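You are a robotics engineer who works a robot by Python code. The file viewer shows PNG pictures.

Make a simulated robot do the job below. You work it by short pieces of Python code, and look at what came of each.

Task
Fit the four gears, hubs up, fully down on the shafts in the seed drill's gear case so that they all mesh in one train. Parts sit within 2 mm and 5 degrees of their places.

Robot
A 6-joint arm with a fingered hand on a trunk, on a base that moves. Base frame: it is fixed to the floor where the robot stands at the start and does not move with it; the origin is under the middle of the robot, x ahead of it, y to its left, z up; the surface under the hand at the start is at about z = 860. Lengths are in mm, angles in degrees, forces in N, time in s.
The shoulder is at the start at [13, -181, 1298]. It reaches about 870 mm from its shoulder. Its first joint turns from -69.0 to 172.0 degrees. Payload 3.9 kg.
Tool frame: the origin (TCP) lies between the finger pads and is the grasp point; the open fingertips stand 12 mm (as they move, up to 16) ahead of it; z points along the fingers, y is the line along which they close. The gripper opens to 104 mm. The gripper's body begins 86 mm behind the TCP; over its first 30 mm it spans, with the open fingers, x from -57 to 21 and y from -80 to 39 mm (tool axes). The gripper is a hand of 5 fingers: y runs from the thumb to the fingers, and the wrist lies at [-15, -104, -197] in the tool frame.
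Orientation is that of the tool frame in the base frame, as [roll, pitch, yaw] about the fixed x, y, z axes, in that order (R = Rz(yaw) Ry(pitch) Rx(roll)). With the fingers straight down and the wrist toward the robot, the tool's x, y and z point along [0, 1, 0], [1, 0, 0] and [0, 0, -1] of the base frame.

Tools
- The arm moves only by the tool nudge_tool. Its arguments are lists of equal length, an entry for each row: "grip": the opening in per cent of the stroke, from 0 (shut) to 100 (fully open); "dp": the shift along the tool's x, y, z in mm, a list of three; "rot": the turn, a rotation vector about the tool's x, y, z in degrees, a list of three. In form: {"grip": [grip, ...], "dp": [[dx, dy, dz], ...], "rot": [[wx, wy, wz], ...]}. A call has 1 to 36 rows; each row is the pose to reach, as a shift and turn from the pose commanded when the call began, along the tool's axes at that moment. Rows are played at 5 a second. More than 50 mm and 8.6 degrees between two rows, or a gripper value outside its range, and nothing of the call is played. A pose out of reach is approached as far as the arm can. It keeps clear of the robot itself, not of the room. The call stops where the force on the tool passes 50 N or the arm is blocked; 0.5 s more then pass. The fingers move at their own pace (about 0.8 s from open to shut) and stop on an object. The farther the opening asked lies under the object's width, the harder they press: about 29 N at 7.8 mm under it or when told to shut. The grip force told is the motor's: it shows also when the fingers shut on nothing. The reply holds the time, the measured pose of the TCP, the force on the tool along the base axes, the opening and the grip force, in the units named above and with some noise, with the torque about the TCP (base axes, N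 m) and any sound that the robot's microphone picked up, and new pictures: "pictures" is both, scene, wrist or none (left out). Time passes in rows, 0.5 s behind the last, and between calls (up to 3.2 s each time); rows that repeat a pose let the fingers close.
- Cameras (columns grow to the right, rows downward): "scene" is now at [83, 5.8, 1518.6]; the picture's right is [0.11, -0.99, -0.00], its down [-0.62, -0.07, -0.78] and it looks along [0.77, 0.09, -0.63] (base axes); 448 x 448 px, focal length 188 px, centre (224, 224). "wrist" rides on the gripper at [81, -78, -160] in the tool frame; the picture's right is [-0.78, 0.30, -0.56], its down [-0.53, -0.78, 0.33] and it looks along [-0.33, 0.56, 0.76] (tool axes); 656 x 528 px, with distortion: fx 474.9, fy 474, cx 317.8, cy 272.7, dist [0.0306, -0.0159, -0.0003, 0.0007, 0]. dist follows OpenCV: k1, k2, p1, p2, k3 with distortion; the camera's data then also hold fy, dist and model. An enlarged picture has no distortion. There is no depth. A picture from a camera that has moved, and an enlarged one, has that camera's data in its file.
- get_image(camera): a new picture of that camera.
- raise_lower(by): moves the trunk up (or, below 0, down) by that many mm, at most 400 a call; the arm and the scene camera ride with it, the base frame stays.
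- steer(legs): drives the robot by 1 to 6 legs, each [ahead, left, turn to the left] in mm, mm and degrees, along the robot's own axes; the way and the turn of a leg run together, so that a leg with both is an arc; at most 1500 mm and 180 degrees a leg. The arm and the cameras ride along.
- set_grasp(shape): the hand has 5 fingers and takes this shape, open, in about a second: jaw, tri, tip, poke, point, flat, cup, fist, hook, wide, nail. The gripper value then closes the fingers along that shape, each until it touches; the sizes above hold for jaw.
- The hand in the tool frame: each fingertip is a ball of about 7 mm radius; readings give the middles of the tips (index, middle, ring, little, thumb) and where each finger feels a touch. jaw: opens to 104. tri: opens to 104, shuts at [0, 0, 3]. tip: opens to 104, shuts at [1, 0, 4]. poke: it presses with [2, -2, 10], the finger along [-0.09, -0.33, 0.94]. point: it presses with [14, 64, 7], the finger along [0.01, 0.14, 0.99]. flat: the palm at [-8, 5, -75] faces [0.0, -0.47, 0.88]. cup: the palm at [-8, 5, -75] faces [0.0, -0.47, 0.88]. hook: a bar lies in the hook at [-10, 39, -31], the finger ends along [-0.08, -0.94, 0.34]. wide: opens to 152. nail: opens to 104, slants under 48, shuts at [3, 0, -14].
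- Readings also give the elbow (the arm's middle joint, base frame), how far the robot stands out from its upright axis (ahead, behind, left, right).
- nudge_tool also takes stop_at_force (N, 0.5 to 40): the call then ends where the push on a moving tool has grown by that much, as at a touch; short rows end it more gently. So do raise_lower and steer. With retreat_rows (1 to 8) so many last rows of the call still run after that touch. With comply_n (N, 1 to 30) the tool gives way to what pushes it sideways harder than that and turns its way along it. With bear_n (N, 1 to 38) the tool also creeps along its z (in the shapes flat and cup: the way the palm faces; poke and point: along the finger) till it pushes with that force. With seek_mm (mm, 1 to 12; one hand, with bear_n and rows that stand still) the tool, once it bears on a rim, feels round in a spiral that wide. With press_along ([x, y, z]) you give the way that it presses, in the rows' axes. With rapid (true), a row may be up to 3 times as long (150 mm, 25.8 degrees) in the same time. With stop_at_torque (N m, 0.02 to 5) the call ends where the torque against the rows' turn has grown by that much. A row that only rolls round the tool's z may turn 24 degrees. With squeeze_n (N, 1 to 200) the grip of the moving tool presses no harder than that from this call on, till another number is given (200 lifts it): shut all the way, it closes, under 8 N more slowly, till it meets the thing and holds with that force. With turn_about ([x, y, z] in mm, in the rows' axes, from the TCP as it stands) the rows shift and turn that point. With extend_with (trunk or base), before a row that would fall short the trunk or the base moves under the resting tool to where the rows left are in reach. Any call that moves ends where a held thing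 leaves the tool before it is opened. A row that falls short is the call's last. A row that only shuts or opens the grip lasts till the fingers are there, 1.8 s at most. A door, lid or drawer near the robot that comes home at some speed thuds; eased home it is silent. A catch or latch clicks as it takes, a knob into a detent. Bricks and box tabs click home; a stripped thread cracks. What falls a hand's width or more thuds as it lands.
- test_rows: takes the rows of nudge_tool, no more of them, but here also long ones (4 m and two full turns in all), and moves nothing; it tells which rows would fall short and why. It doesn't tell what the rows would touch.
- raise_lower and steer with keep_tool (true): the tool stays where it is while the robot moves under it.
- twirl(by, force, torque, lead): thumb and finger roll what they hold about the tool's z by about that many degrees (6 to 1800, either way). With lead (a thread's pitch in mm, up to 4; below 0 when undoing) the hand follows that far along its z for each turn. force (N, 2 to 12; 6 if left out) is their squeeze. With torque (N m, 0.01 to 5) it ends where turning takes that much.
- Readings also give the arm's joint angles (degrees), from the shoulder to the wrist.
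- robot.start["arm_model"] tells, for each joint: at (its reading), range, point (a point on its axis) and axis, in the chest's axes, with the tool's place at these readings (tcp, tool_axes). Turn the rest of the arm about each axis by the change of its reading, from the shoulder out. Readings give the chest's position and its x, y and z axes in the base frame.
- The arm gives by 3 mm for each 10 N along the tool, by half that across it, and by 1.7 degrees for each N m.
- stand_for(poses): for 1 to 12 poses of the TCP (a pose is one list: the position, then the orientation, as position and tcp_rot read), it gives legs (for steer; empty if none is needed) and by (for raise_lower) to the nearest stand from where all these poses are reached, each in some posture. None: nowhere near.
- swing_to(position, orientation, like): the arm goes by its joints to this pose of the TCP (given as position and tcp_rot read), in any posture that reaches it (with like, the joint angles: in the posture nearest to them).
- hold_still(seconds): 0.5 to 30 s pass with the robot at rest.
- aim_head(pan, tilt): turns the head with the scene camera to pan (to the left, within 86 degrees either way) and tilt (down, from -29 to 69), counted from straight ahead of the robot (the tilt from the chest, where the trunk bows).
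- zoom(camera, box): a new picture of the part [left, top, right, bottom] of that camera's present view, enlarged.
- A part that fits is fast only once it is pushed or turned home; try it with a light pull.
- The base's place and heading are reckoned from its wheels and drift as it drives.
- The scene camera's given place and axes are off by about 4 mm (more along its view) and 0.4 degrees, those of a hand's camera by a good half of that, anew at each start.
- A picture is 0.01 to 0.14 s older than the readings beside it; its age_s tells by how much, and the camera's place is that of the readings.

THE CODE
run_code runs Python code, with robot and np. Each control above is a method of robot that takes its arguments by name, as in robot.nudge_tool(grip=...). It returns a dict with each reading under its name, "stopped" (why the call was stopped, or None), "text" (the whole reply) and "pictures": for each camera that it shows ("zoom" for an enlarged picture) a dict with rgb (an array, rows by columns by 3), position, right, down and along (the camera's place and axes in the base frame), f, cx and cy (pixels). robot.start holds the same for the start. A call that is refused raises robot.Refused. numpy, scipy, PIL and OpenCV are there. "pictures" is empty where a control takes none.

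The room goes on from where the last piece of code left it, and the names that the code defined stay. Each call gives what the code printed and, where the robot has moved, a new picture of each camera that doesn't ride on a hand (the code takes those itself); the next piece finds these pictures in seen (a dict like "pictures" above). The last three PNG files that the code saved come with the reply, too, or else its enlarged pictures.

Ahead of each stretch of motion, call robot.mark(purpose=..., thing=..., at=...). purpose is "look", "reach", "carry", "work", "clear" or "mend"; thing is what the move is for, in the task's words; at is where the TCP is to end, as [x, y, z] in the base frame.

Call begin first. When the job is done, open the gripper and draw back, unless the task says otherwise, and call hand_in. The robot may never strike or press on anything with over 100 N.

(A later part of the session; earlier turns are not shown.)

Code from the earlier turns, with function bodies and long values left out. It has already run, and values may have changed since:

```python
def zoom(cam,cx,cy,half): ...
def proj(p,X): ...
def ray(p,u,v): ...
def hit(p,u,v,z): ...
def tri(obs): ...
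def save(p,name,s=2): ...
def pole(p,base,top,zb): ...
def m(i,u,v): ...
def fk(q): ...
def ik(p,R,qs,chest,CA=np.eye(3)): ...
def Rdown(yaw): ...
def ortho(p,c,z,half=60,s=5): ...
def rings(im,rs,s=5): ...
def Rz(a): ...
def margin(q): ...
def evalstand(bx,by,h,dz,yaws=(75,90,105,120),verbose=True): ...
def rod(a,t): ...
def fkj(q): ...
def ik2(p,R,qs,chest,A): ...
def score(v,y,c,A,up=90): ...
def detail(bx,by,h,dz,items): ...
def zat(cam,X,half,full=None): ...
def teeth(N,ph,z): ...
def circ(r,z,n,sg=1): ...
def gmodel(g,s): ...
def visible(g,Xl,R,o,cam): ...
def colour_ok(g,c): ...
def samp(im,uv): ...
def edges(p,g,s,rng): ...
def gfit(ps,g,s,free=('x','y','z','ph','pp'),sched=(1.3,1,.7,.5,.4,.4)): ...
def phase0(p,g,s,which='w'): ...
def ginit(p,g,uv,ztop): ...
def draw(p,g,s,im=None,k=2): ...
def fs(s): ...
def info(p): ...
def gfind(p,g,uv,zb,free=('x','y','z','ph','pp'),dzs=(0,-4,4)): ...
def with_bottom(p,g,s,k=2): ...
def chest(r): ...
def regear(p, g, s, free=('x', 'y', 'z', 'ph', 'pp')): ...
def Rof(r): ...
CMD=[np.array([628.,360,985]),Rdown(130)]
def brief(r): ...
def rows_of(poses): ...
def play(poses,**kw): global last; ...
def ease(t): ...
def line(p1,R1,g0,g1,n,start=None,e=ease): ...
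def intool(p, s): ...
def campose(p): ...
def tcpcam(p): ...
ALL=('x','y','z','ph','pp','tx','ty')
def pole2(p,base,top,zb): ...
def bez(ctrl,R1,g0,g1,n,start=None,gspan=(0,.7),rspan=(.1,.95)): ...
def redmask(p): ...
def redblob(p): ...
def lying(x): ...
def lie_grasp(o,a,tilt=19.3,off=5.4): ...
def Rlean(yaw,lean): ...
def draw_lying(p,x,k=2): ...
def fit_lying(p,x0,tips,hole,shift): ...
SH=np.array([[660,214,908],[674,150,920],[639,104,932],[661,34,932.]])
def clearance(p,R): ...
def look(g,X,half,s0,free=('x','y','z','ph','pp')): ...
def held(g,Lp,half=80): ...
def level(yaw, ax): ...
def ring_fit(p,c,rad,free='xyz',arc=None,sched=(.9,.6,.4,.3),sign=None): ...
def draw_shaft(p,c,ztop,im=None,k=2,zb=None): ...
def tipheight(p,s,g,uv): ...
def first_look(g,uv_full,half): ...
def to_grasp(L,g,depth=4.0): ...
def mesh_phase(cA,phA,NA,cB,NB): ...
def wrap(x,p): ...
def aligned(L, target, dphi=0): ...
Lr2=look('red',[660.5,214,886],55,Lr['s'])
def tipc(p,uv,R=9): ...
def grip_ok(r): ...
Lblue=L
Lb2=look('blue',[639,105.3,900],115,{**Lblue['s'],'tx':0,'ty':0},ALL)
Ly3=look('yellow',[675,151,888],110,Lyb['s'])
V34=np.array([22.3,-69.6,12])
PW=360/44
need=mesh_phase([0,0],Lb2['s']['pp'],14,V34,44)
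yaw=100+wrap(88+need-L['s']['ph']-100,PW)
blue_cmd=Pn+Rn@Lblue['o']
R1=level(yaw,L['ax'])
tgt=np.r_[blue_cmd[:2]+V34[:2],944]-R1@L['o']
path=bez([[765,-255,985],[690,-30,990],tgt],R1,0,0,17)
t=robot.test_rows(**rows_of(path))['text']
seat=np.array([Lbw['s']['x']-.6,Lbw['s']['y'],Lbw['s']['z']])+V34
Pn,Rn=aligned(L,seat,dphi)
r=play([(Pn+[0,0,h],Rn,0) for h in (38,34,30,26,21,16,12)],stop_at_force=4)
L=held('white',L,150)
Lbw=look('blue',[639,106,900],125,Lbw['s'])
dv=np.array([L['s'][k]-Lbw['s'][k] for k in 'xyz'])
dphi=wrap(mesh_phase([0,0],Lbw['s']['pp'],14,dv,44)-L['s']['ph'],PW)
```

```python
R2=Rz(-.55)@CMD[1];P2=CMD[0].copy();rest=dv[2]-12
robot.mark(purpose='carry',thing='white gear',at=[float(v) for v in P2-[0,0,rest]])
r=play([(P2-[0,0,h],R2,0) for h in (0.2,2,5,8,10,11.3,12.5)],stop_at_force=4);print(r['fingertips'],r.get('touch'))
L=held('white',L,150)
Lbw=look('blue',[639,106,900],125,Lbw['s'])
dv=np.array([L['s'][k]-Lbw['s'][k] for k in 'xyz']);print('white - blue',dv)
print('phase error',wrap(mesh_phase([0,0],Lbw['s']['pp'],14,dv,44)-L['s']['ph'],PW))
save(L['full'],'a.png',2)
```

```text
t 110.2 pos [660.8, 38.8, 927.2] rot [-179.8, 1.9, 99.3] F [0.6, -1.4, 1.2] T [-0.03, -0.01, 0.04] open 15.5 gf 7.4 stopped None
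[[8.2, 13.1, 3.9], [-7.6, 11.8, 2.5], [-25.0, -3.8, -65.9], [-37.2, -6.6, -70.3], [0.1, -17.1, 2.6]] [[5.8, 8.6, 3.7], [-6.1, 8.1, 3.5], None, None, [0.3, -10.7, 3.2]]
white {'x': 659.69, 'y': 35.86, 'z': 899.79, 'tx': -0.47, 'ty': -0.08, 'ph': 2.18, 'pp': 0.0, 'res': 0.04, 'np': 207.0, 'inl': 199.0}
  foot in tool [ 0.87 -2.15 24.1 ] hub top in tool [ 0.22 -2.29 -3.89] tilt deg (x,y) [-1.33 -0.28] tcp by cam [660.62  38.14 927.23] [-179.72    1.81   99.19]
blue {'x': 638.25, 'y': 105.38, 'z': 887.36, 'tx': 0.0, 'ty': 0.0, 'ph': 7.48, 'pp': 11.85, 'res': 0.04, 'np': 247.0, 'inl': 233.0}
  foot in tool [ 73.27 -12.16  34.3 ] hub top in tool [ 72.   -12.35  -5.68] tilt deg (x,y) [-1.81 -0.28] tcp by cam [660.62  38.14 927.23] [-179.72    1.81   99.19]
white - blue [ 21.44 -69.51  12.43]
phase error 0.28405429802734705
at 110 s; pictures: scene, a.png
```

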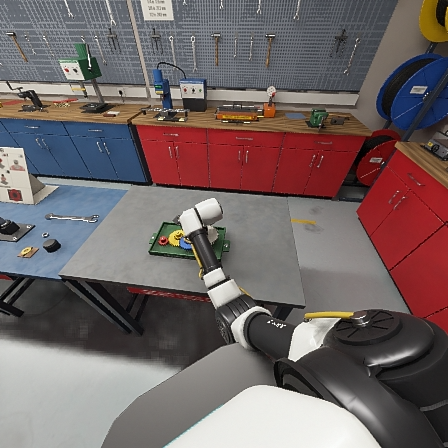

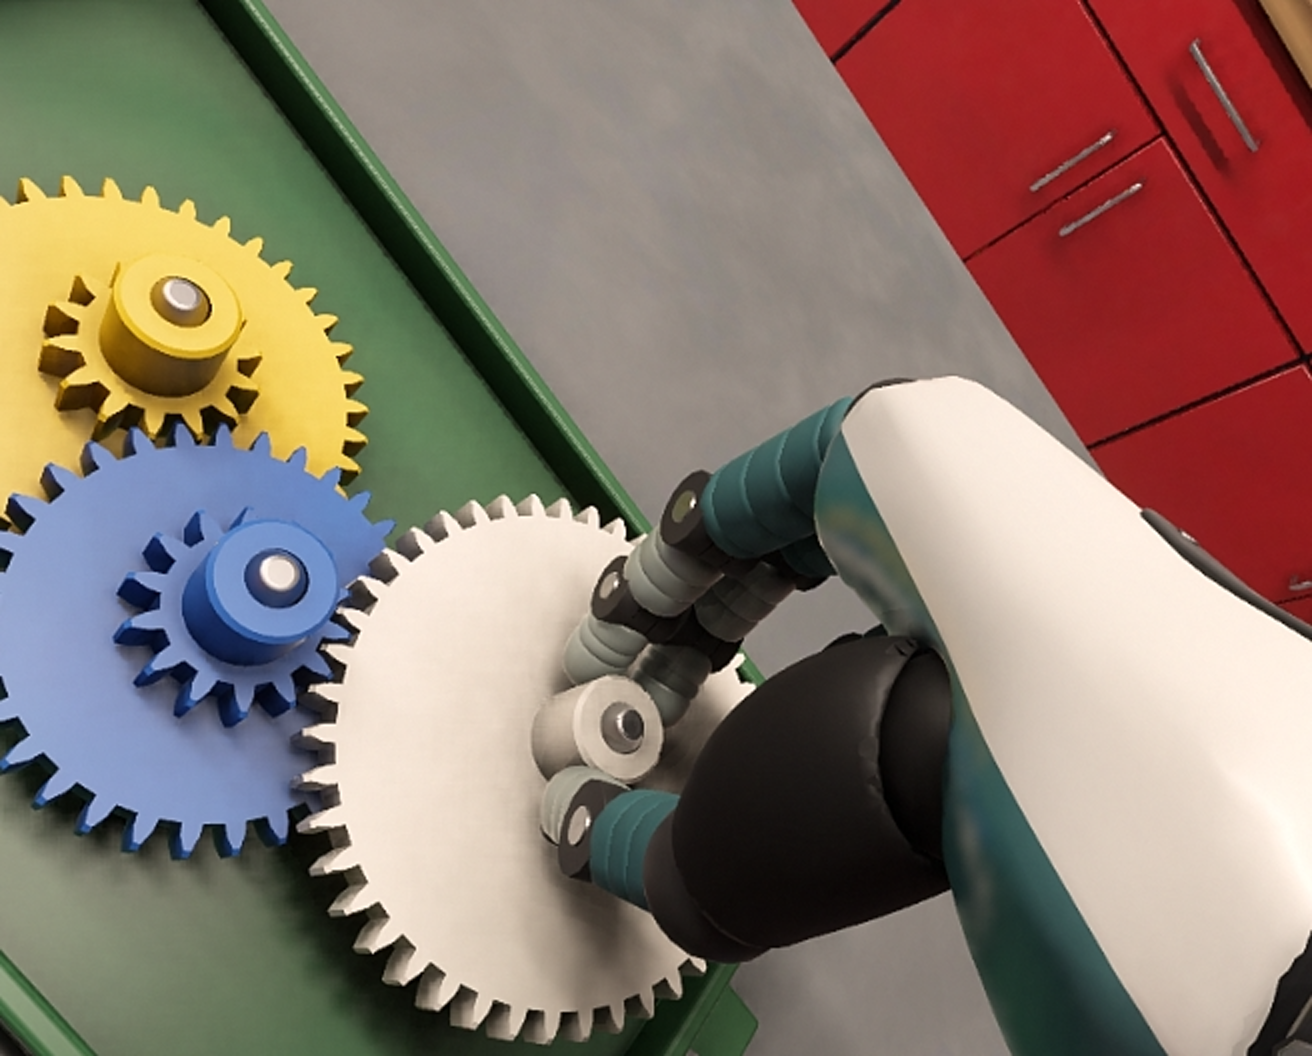

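```python
Lwhite=L;P0=CMD[0].copy();R1=CMD[1].copy()
robot.mark(purpose='clear',thing='white gear',at=[float(v) for v in P0+[0,0,100]])
Rv=Rdown(100)
r=play([(P0+[0,0,.8],R1,46),(P0+[0,0,8],R1,55),(P0+[0,0,25],R1,65),(P0+[0,0,50],Rv,80),(P0+[0,0,75],Rv,92),(P0+[0,0,93],Rv,100),(P0+[0,0,100],Rv,100)]);print(r['fingertips'])
F={}
for g,s0,h in (('white',Lwhite['s'],115),('blue',Lbw['s'],85),('yellow',{**Ly3['s'],'x':674,'y':151.5},85),('red',{**Lr2['s'],'x':660.2,'y':216,'z':875},50)):
    try: F[g]=look(g,[s0['x'],s0['y'],s0['z']+12],h,{**s0,'tx':0,'ty':0},ALL)
    except Exception as ex: print(g,'not seen',ex)
save(F['white']['full'],'a.png',2)
save(draw(F['white']['z'],'white',F['white']['s']),'b.png',.8)
```

```text
t 113.0 pos [660.1, 38.9, 1028.0] rot [-179.7, 0.1, 99.8] F [0.6, 0.6, -0.4] T [-0.02, 0.02, 0.02] open 102.9 gf 0.1 stopped None
[[8.5, 56.6, 2.7], [-7.8, 58.1, 3.9], [-25.1, -7.1, -55.1], [-36.2, -8.0, -62.0], [-0.7, -59.9, 1.8]]
white {'x': 660.06, 'y': 35.89, 'z': 898.95, 'tx': -0.14, 'ty': 0.01, 'ph': 2.19, 'pp': 0.0, 'res': 0.04, 'np': 316.0, 'inl': 309.0}
  foot in tool [ -0.03  -1.96 123.49] hub top in tool [-0.   -2.08 95.49] tilt deg (x,y) [ 0.06 -0.24] tcp by cam [ 661.22   38.42 1025.83] [-179.72    0.08   99.85]
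blue {'x': 638.56, 'y': 105.36, 'z': 886.45, 'tx': -0.1, 'ty': 0.05, 'ph': 7.42, 'pp': 11.78, 'res': 0.03, 'np': 261.0, 'inl': 246.0}
  foot in tool [ 72.1  -11.19 135.94] hub top in tool [ 72.11 -11.34  95.94] tilt deg (x,y) [ 0.01 -0.21] tcp by cam [ 661.22   38.42 1025.83] [-179.72    0.08   99.85]
yellow {'x': 674.22, 'y': 151.44, 'z': 874.36, 'tx': -0.15, 'ty': 0.03, 'ph': 0.2, 'pp': 10.22, 'res': 0.02, 'np': 205.0, 'inl': 201.0}
  foot in tool [111.42  31.88 147.77] hub top in tool [111.47  31.73 107.77] tilt deg (x,y) [ 0.07 -0.22] tcp by cam [ 661.22   38.42 1025.83] [-179.72    0.08   99.85]
numpy/_core/fromnumeric.py:3860: RuntimeWarning: Mean of empty slice.
  return _methods._mean(a, axis=axis, dtype=dtype,
numpy/_core/_methods.py:144: RuntimeWarning: invalid value encountered in scalar divide
  ret = ret.dtype.type(ret / rcount)
red {'x': 660.2, 'y': 216.0, 'z': 875.0, 'tx': 0.0, 'ty': 0.0, 'ph': 2.84, 'pp': 0.0, 'res': nan, 'np': 0.0, 'inl': 0.0}
  foot in tool [177.43  29.11 147.06] hub top in tool [177.39  28.98 119.06] tilt deg (x,y) [-0.08 -0.28] tcp by cam [ 661.22   38.42 1025.83] [-179.72    0.08   99.85]
at 113 s; pictures: scene, a.png, b.png
```

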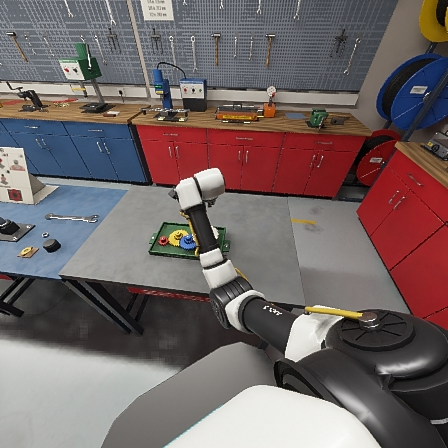

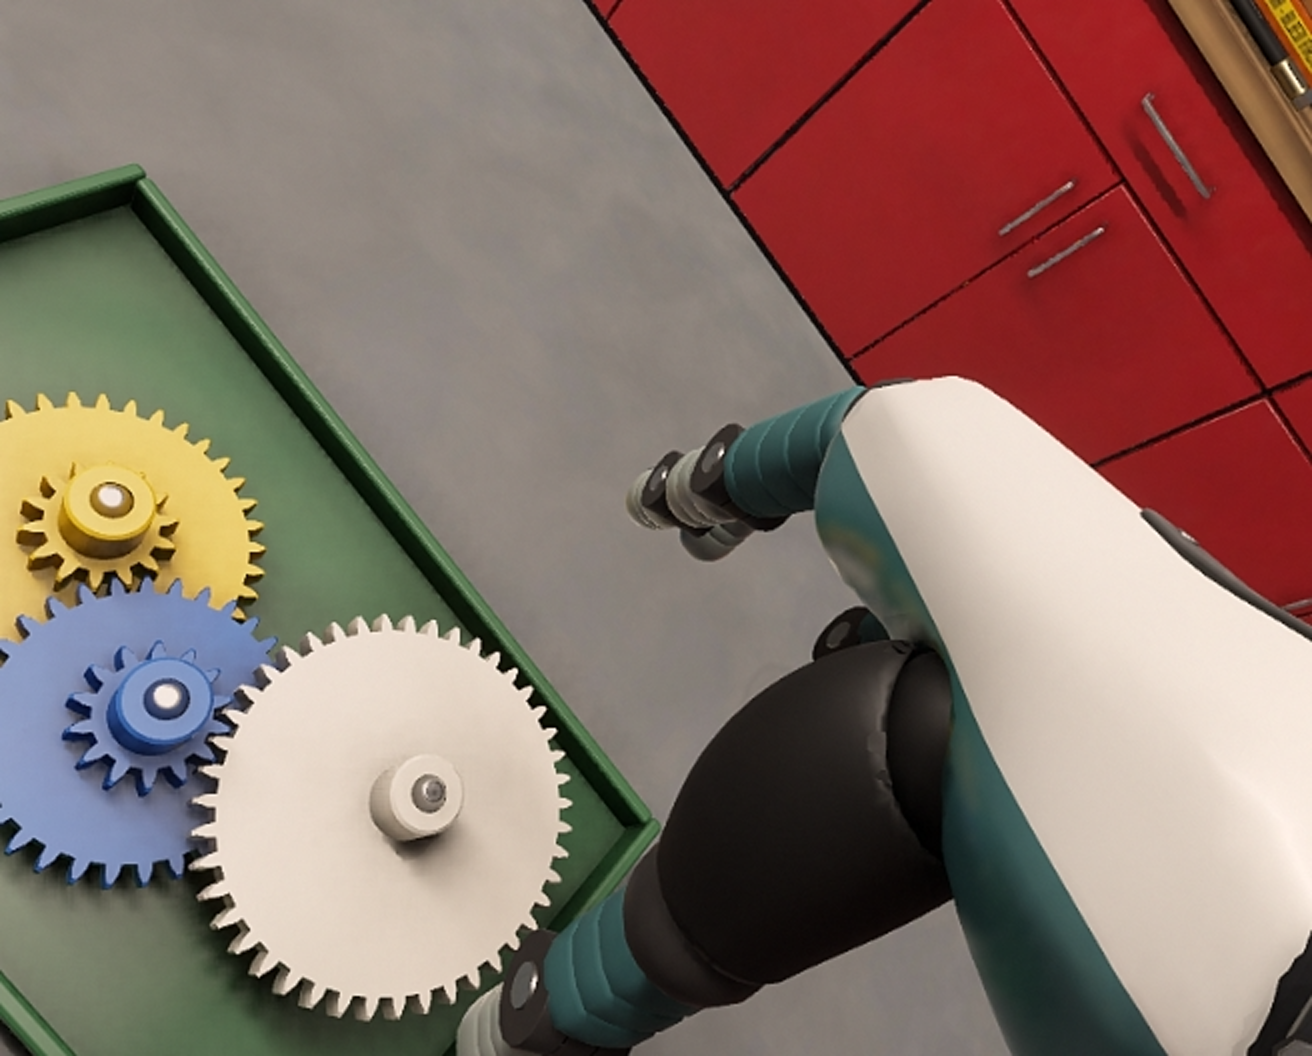

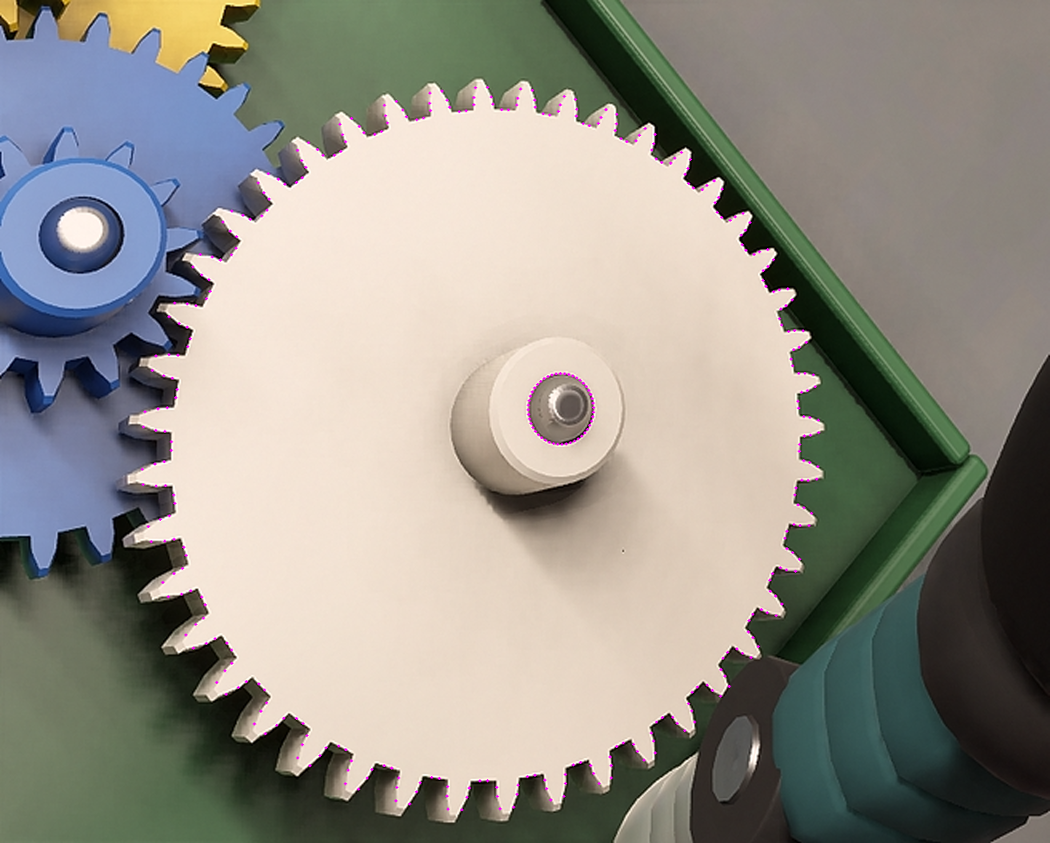

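```python
SF={'full':robot.get_image(camera='scene')['pictures']['scene']}
SF['case']=zat('scene',[660,125,890],37,SF['full']);SF['left']=zat('scene',[665,185,885],19,SF['full'])
save(SF['case'],'a.png',2);save(SF['left'],'b.png',2)
print('white tip above hub',tipheight(F['white']['z'],F['white']['s'],'white',(571/1.6,405/1.6)))
for a,b,na,nb,k in (('yellow','blue',14,32,'pp'),('blue','white',14,44,'pp')):
    d=np.array([F[b]['s'][j]-F[a]['s'][j] for j in 'xyz']);print(a,b,'centre distance',np.linalg.norm(d[:2]).round(2),'pitch sum',1.25*(na+nb),'step',d[2].round(2))
z=zat('wrist',[648,95,905],110,F['white']['full']);save(z,'c.png',1.6)
```

```text
white tip above hub 3.753548424344217
yellow blue centre distance 58.27 pitch sum 57.5 step 12.08
blue white centre distance 72.72 pitch sum 72.5 step 12.5
at 113 s; pictures: a.png, b.png, c.png
```

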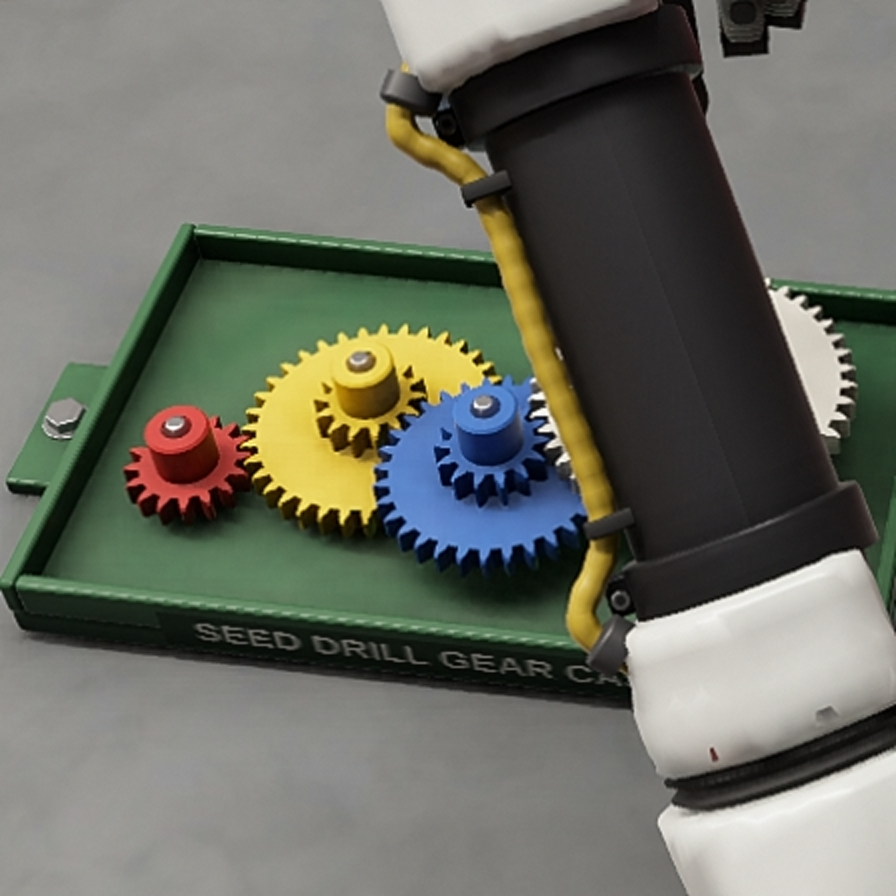

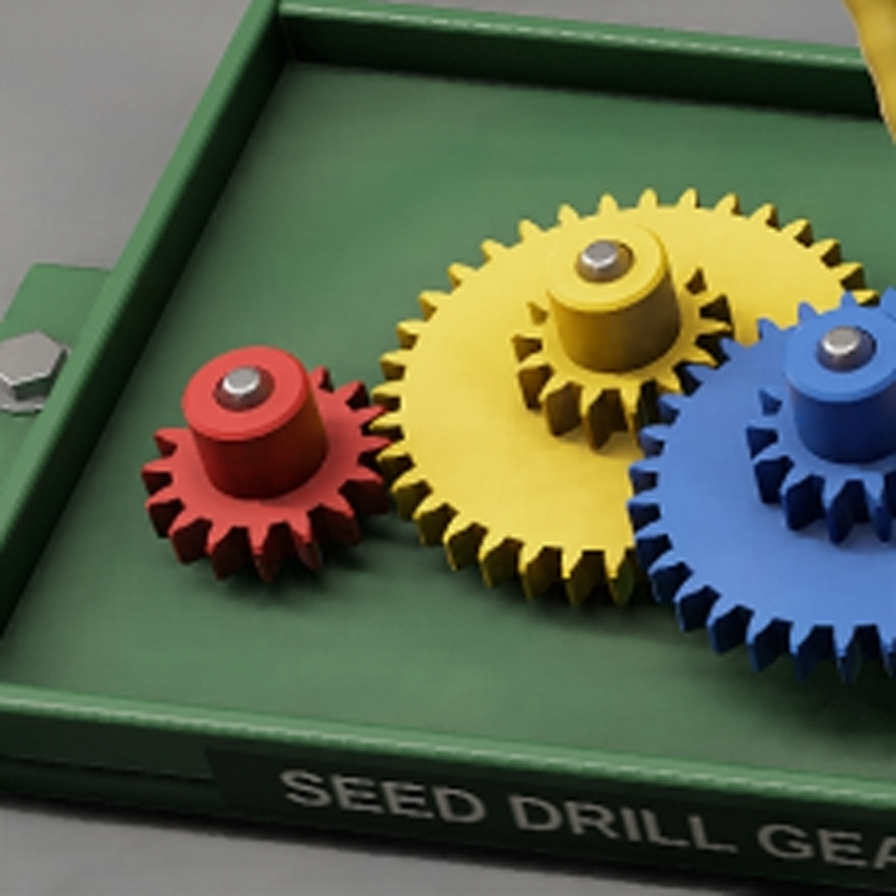

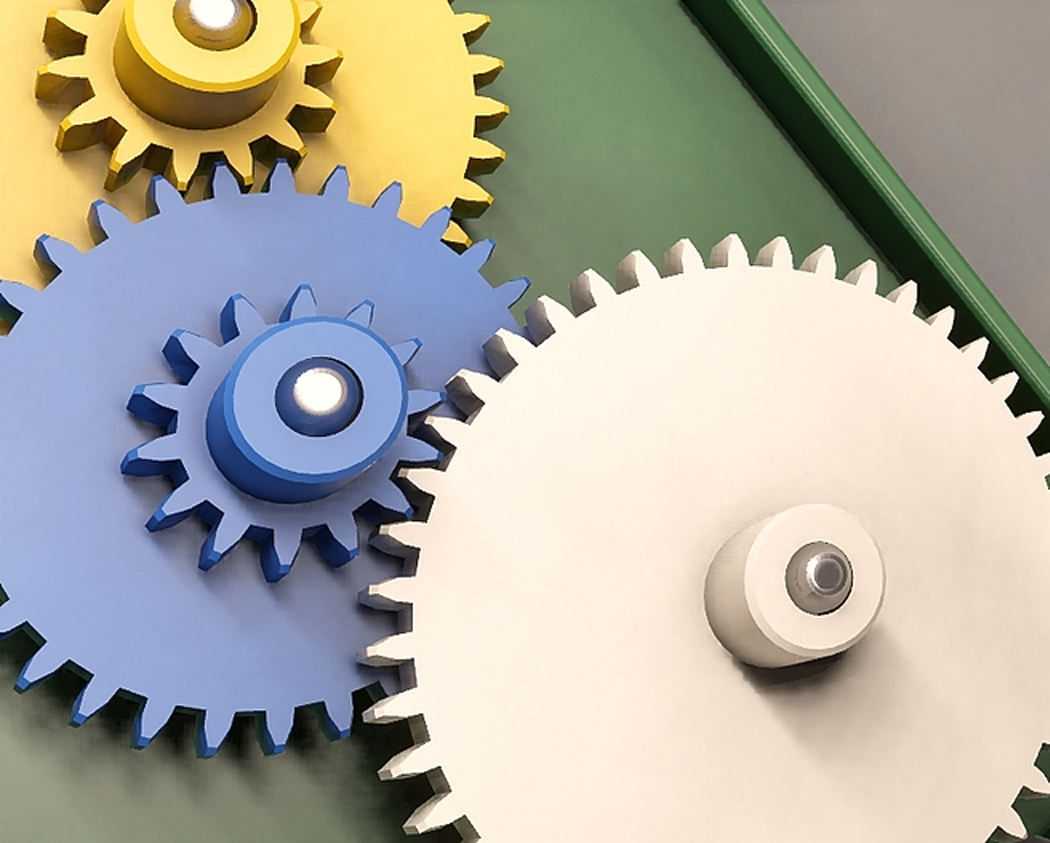

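Request:
hand_in()

```text
Handed in.
```

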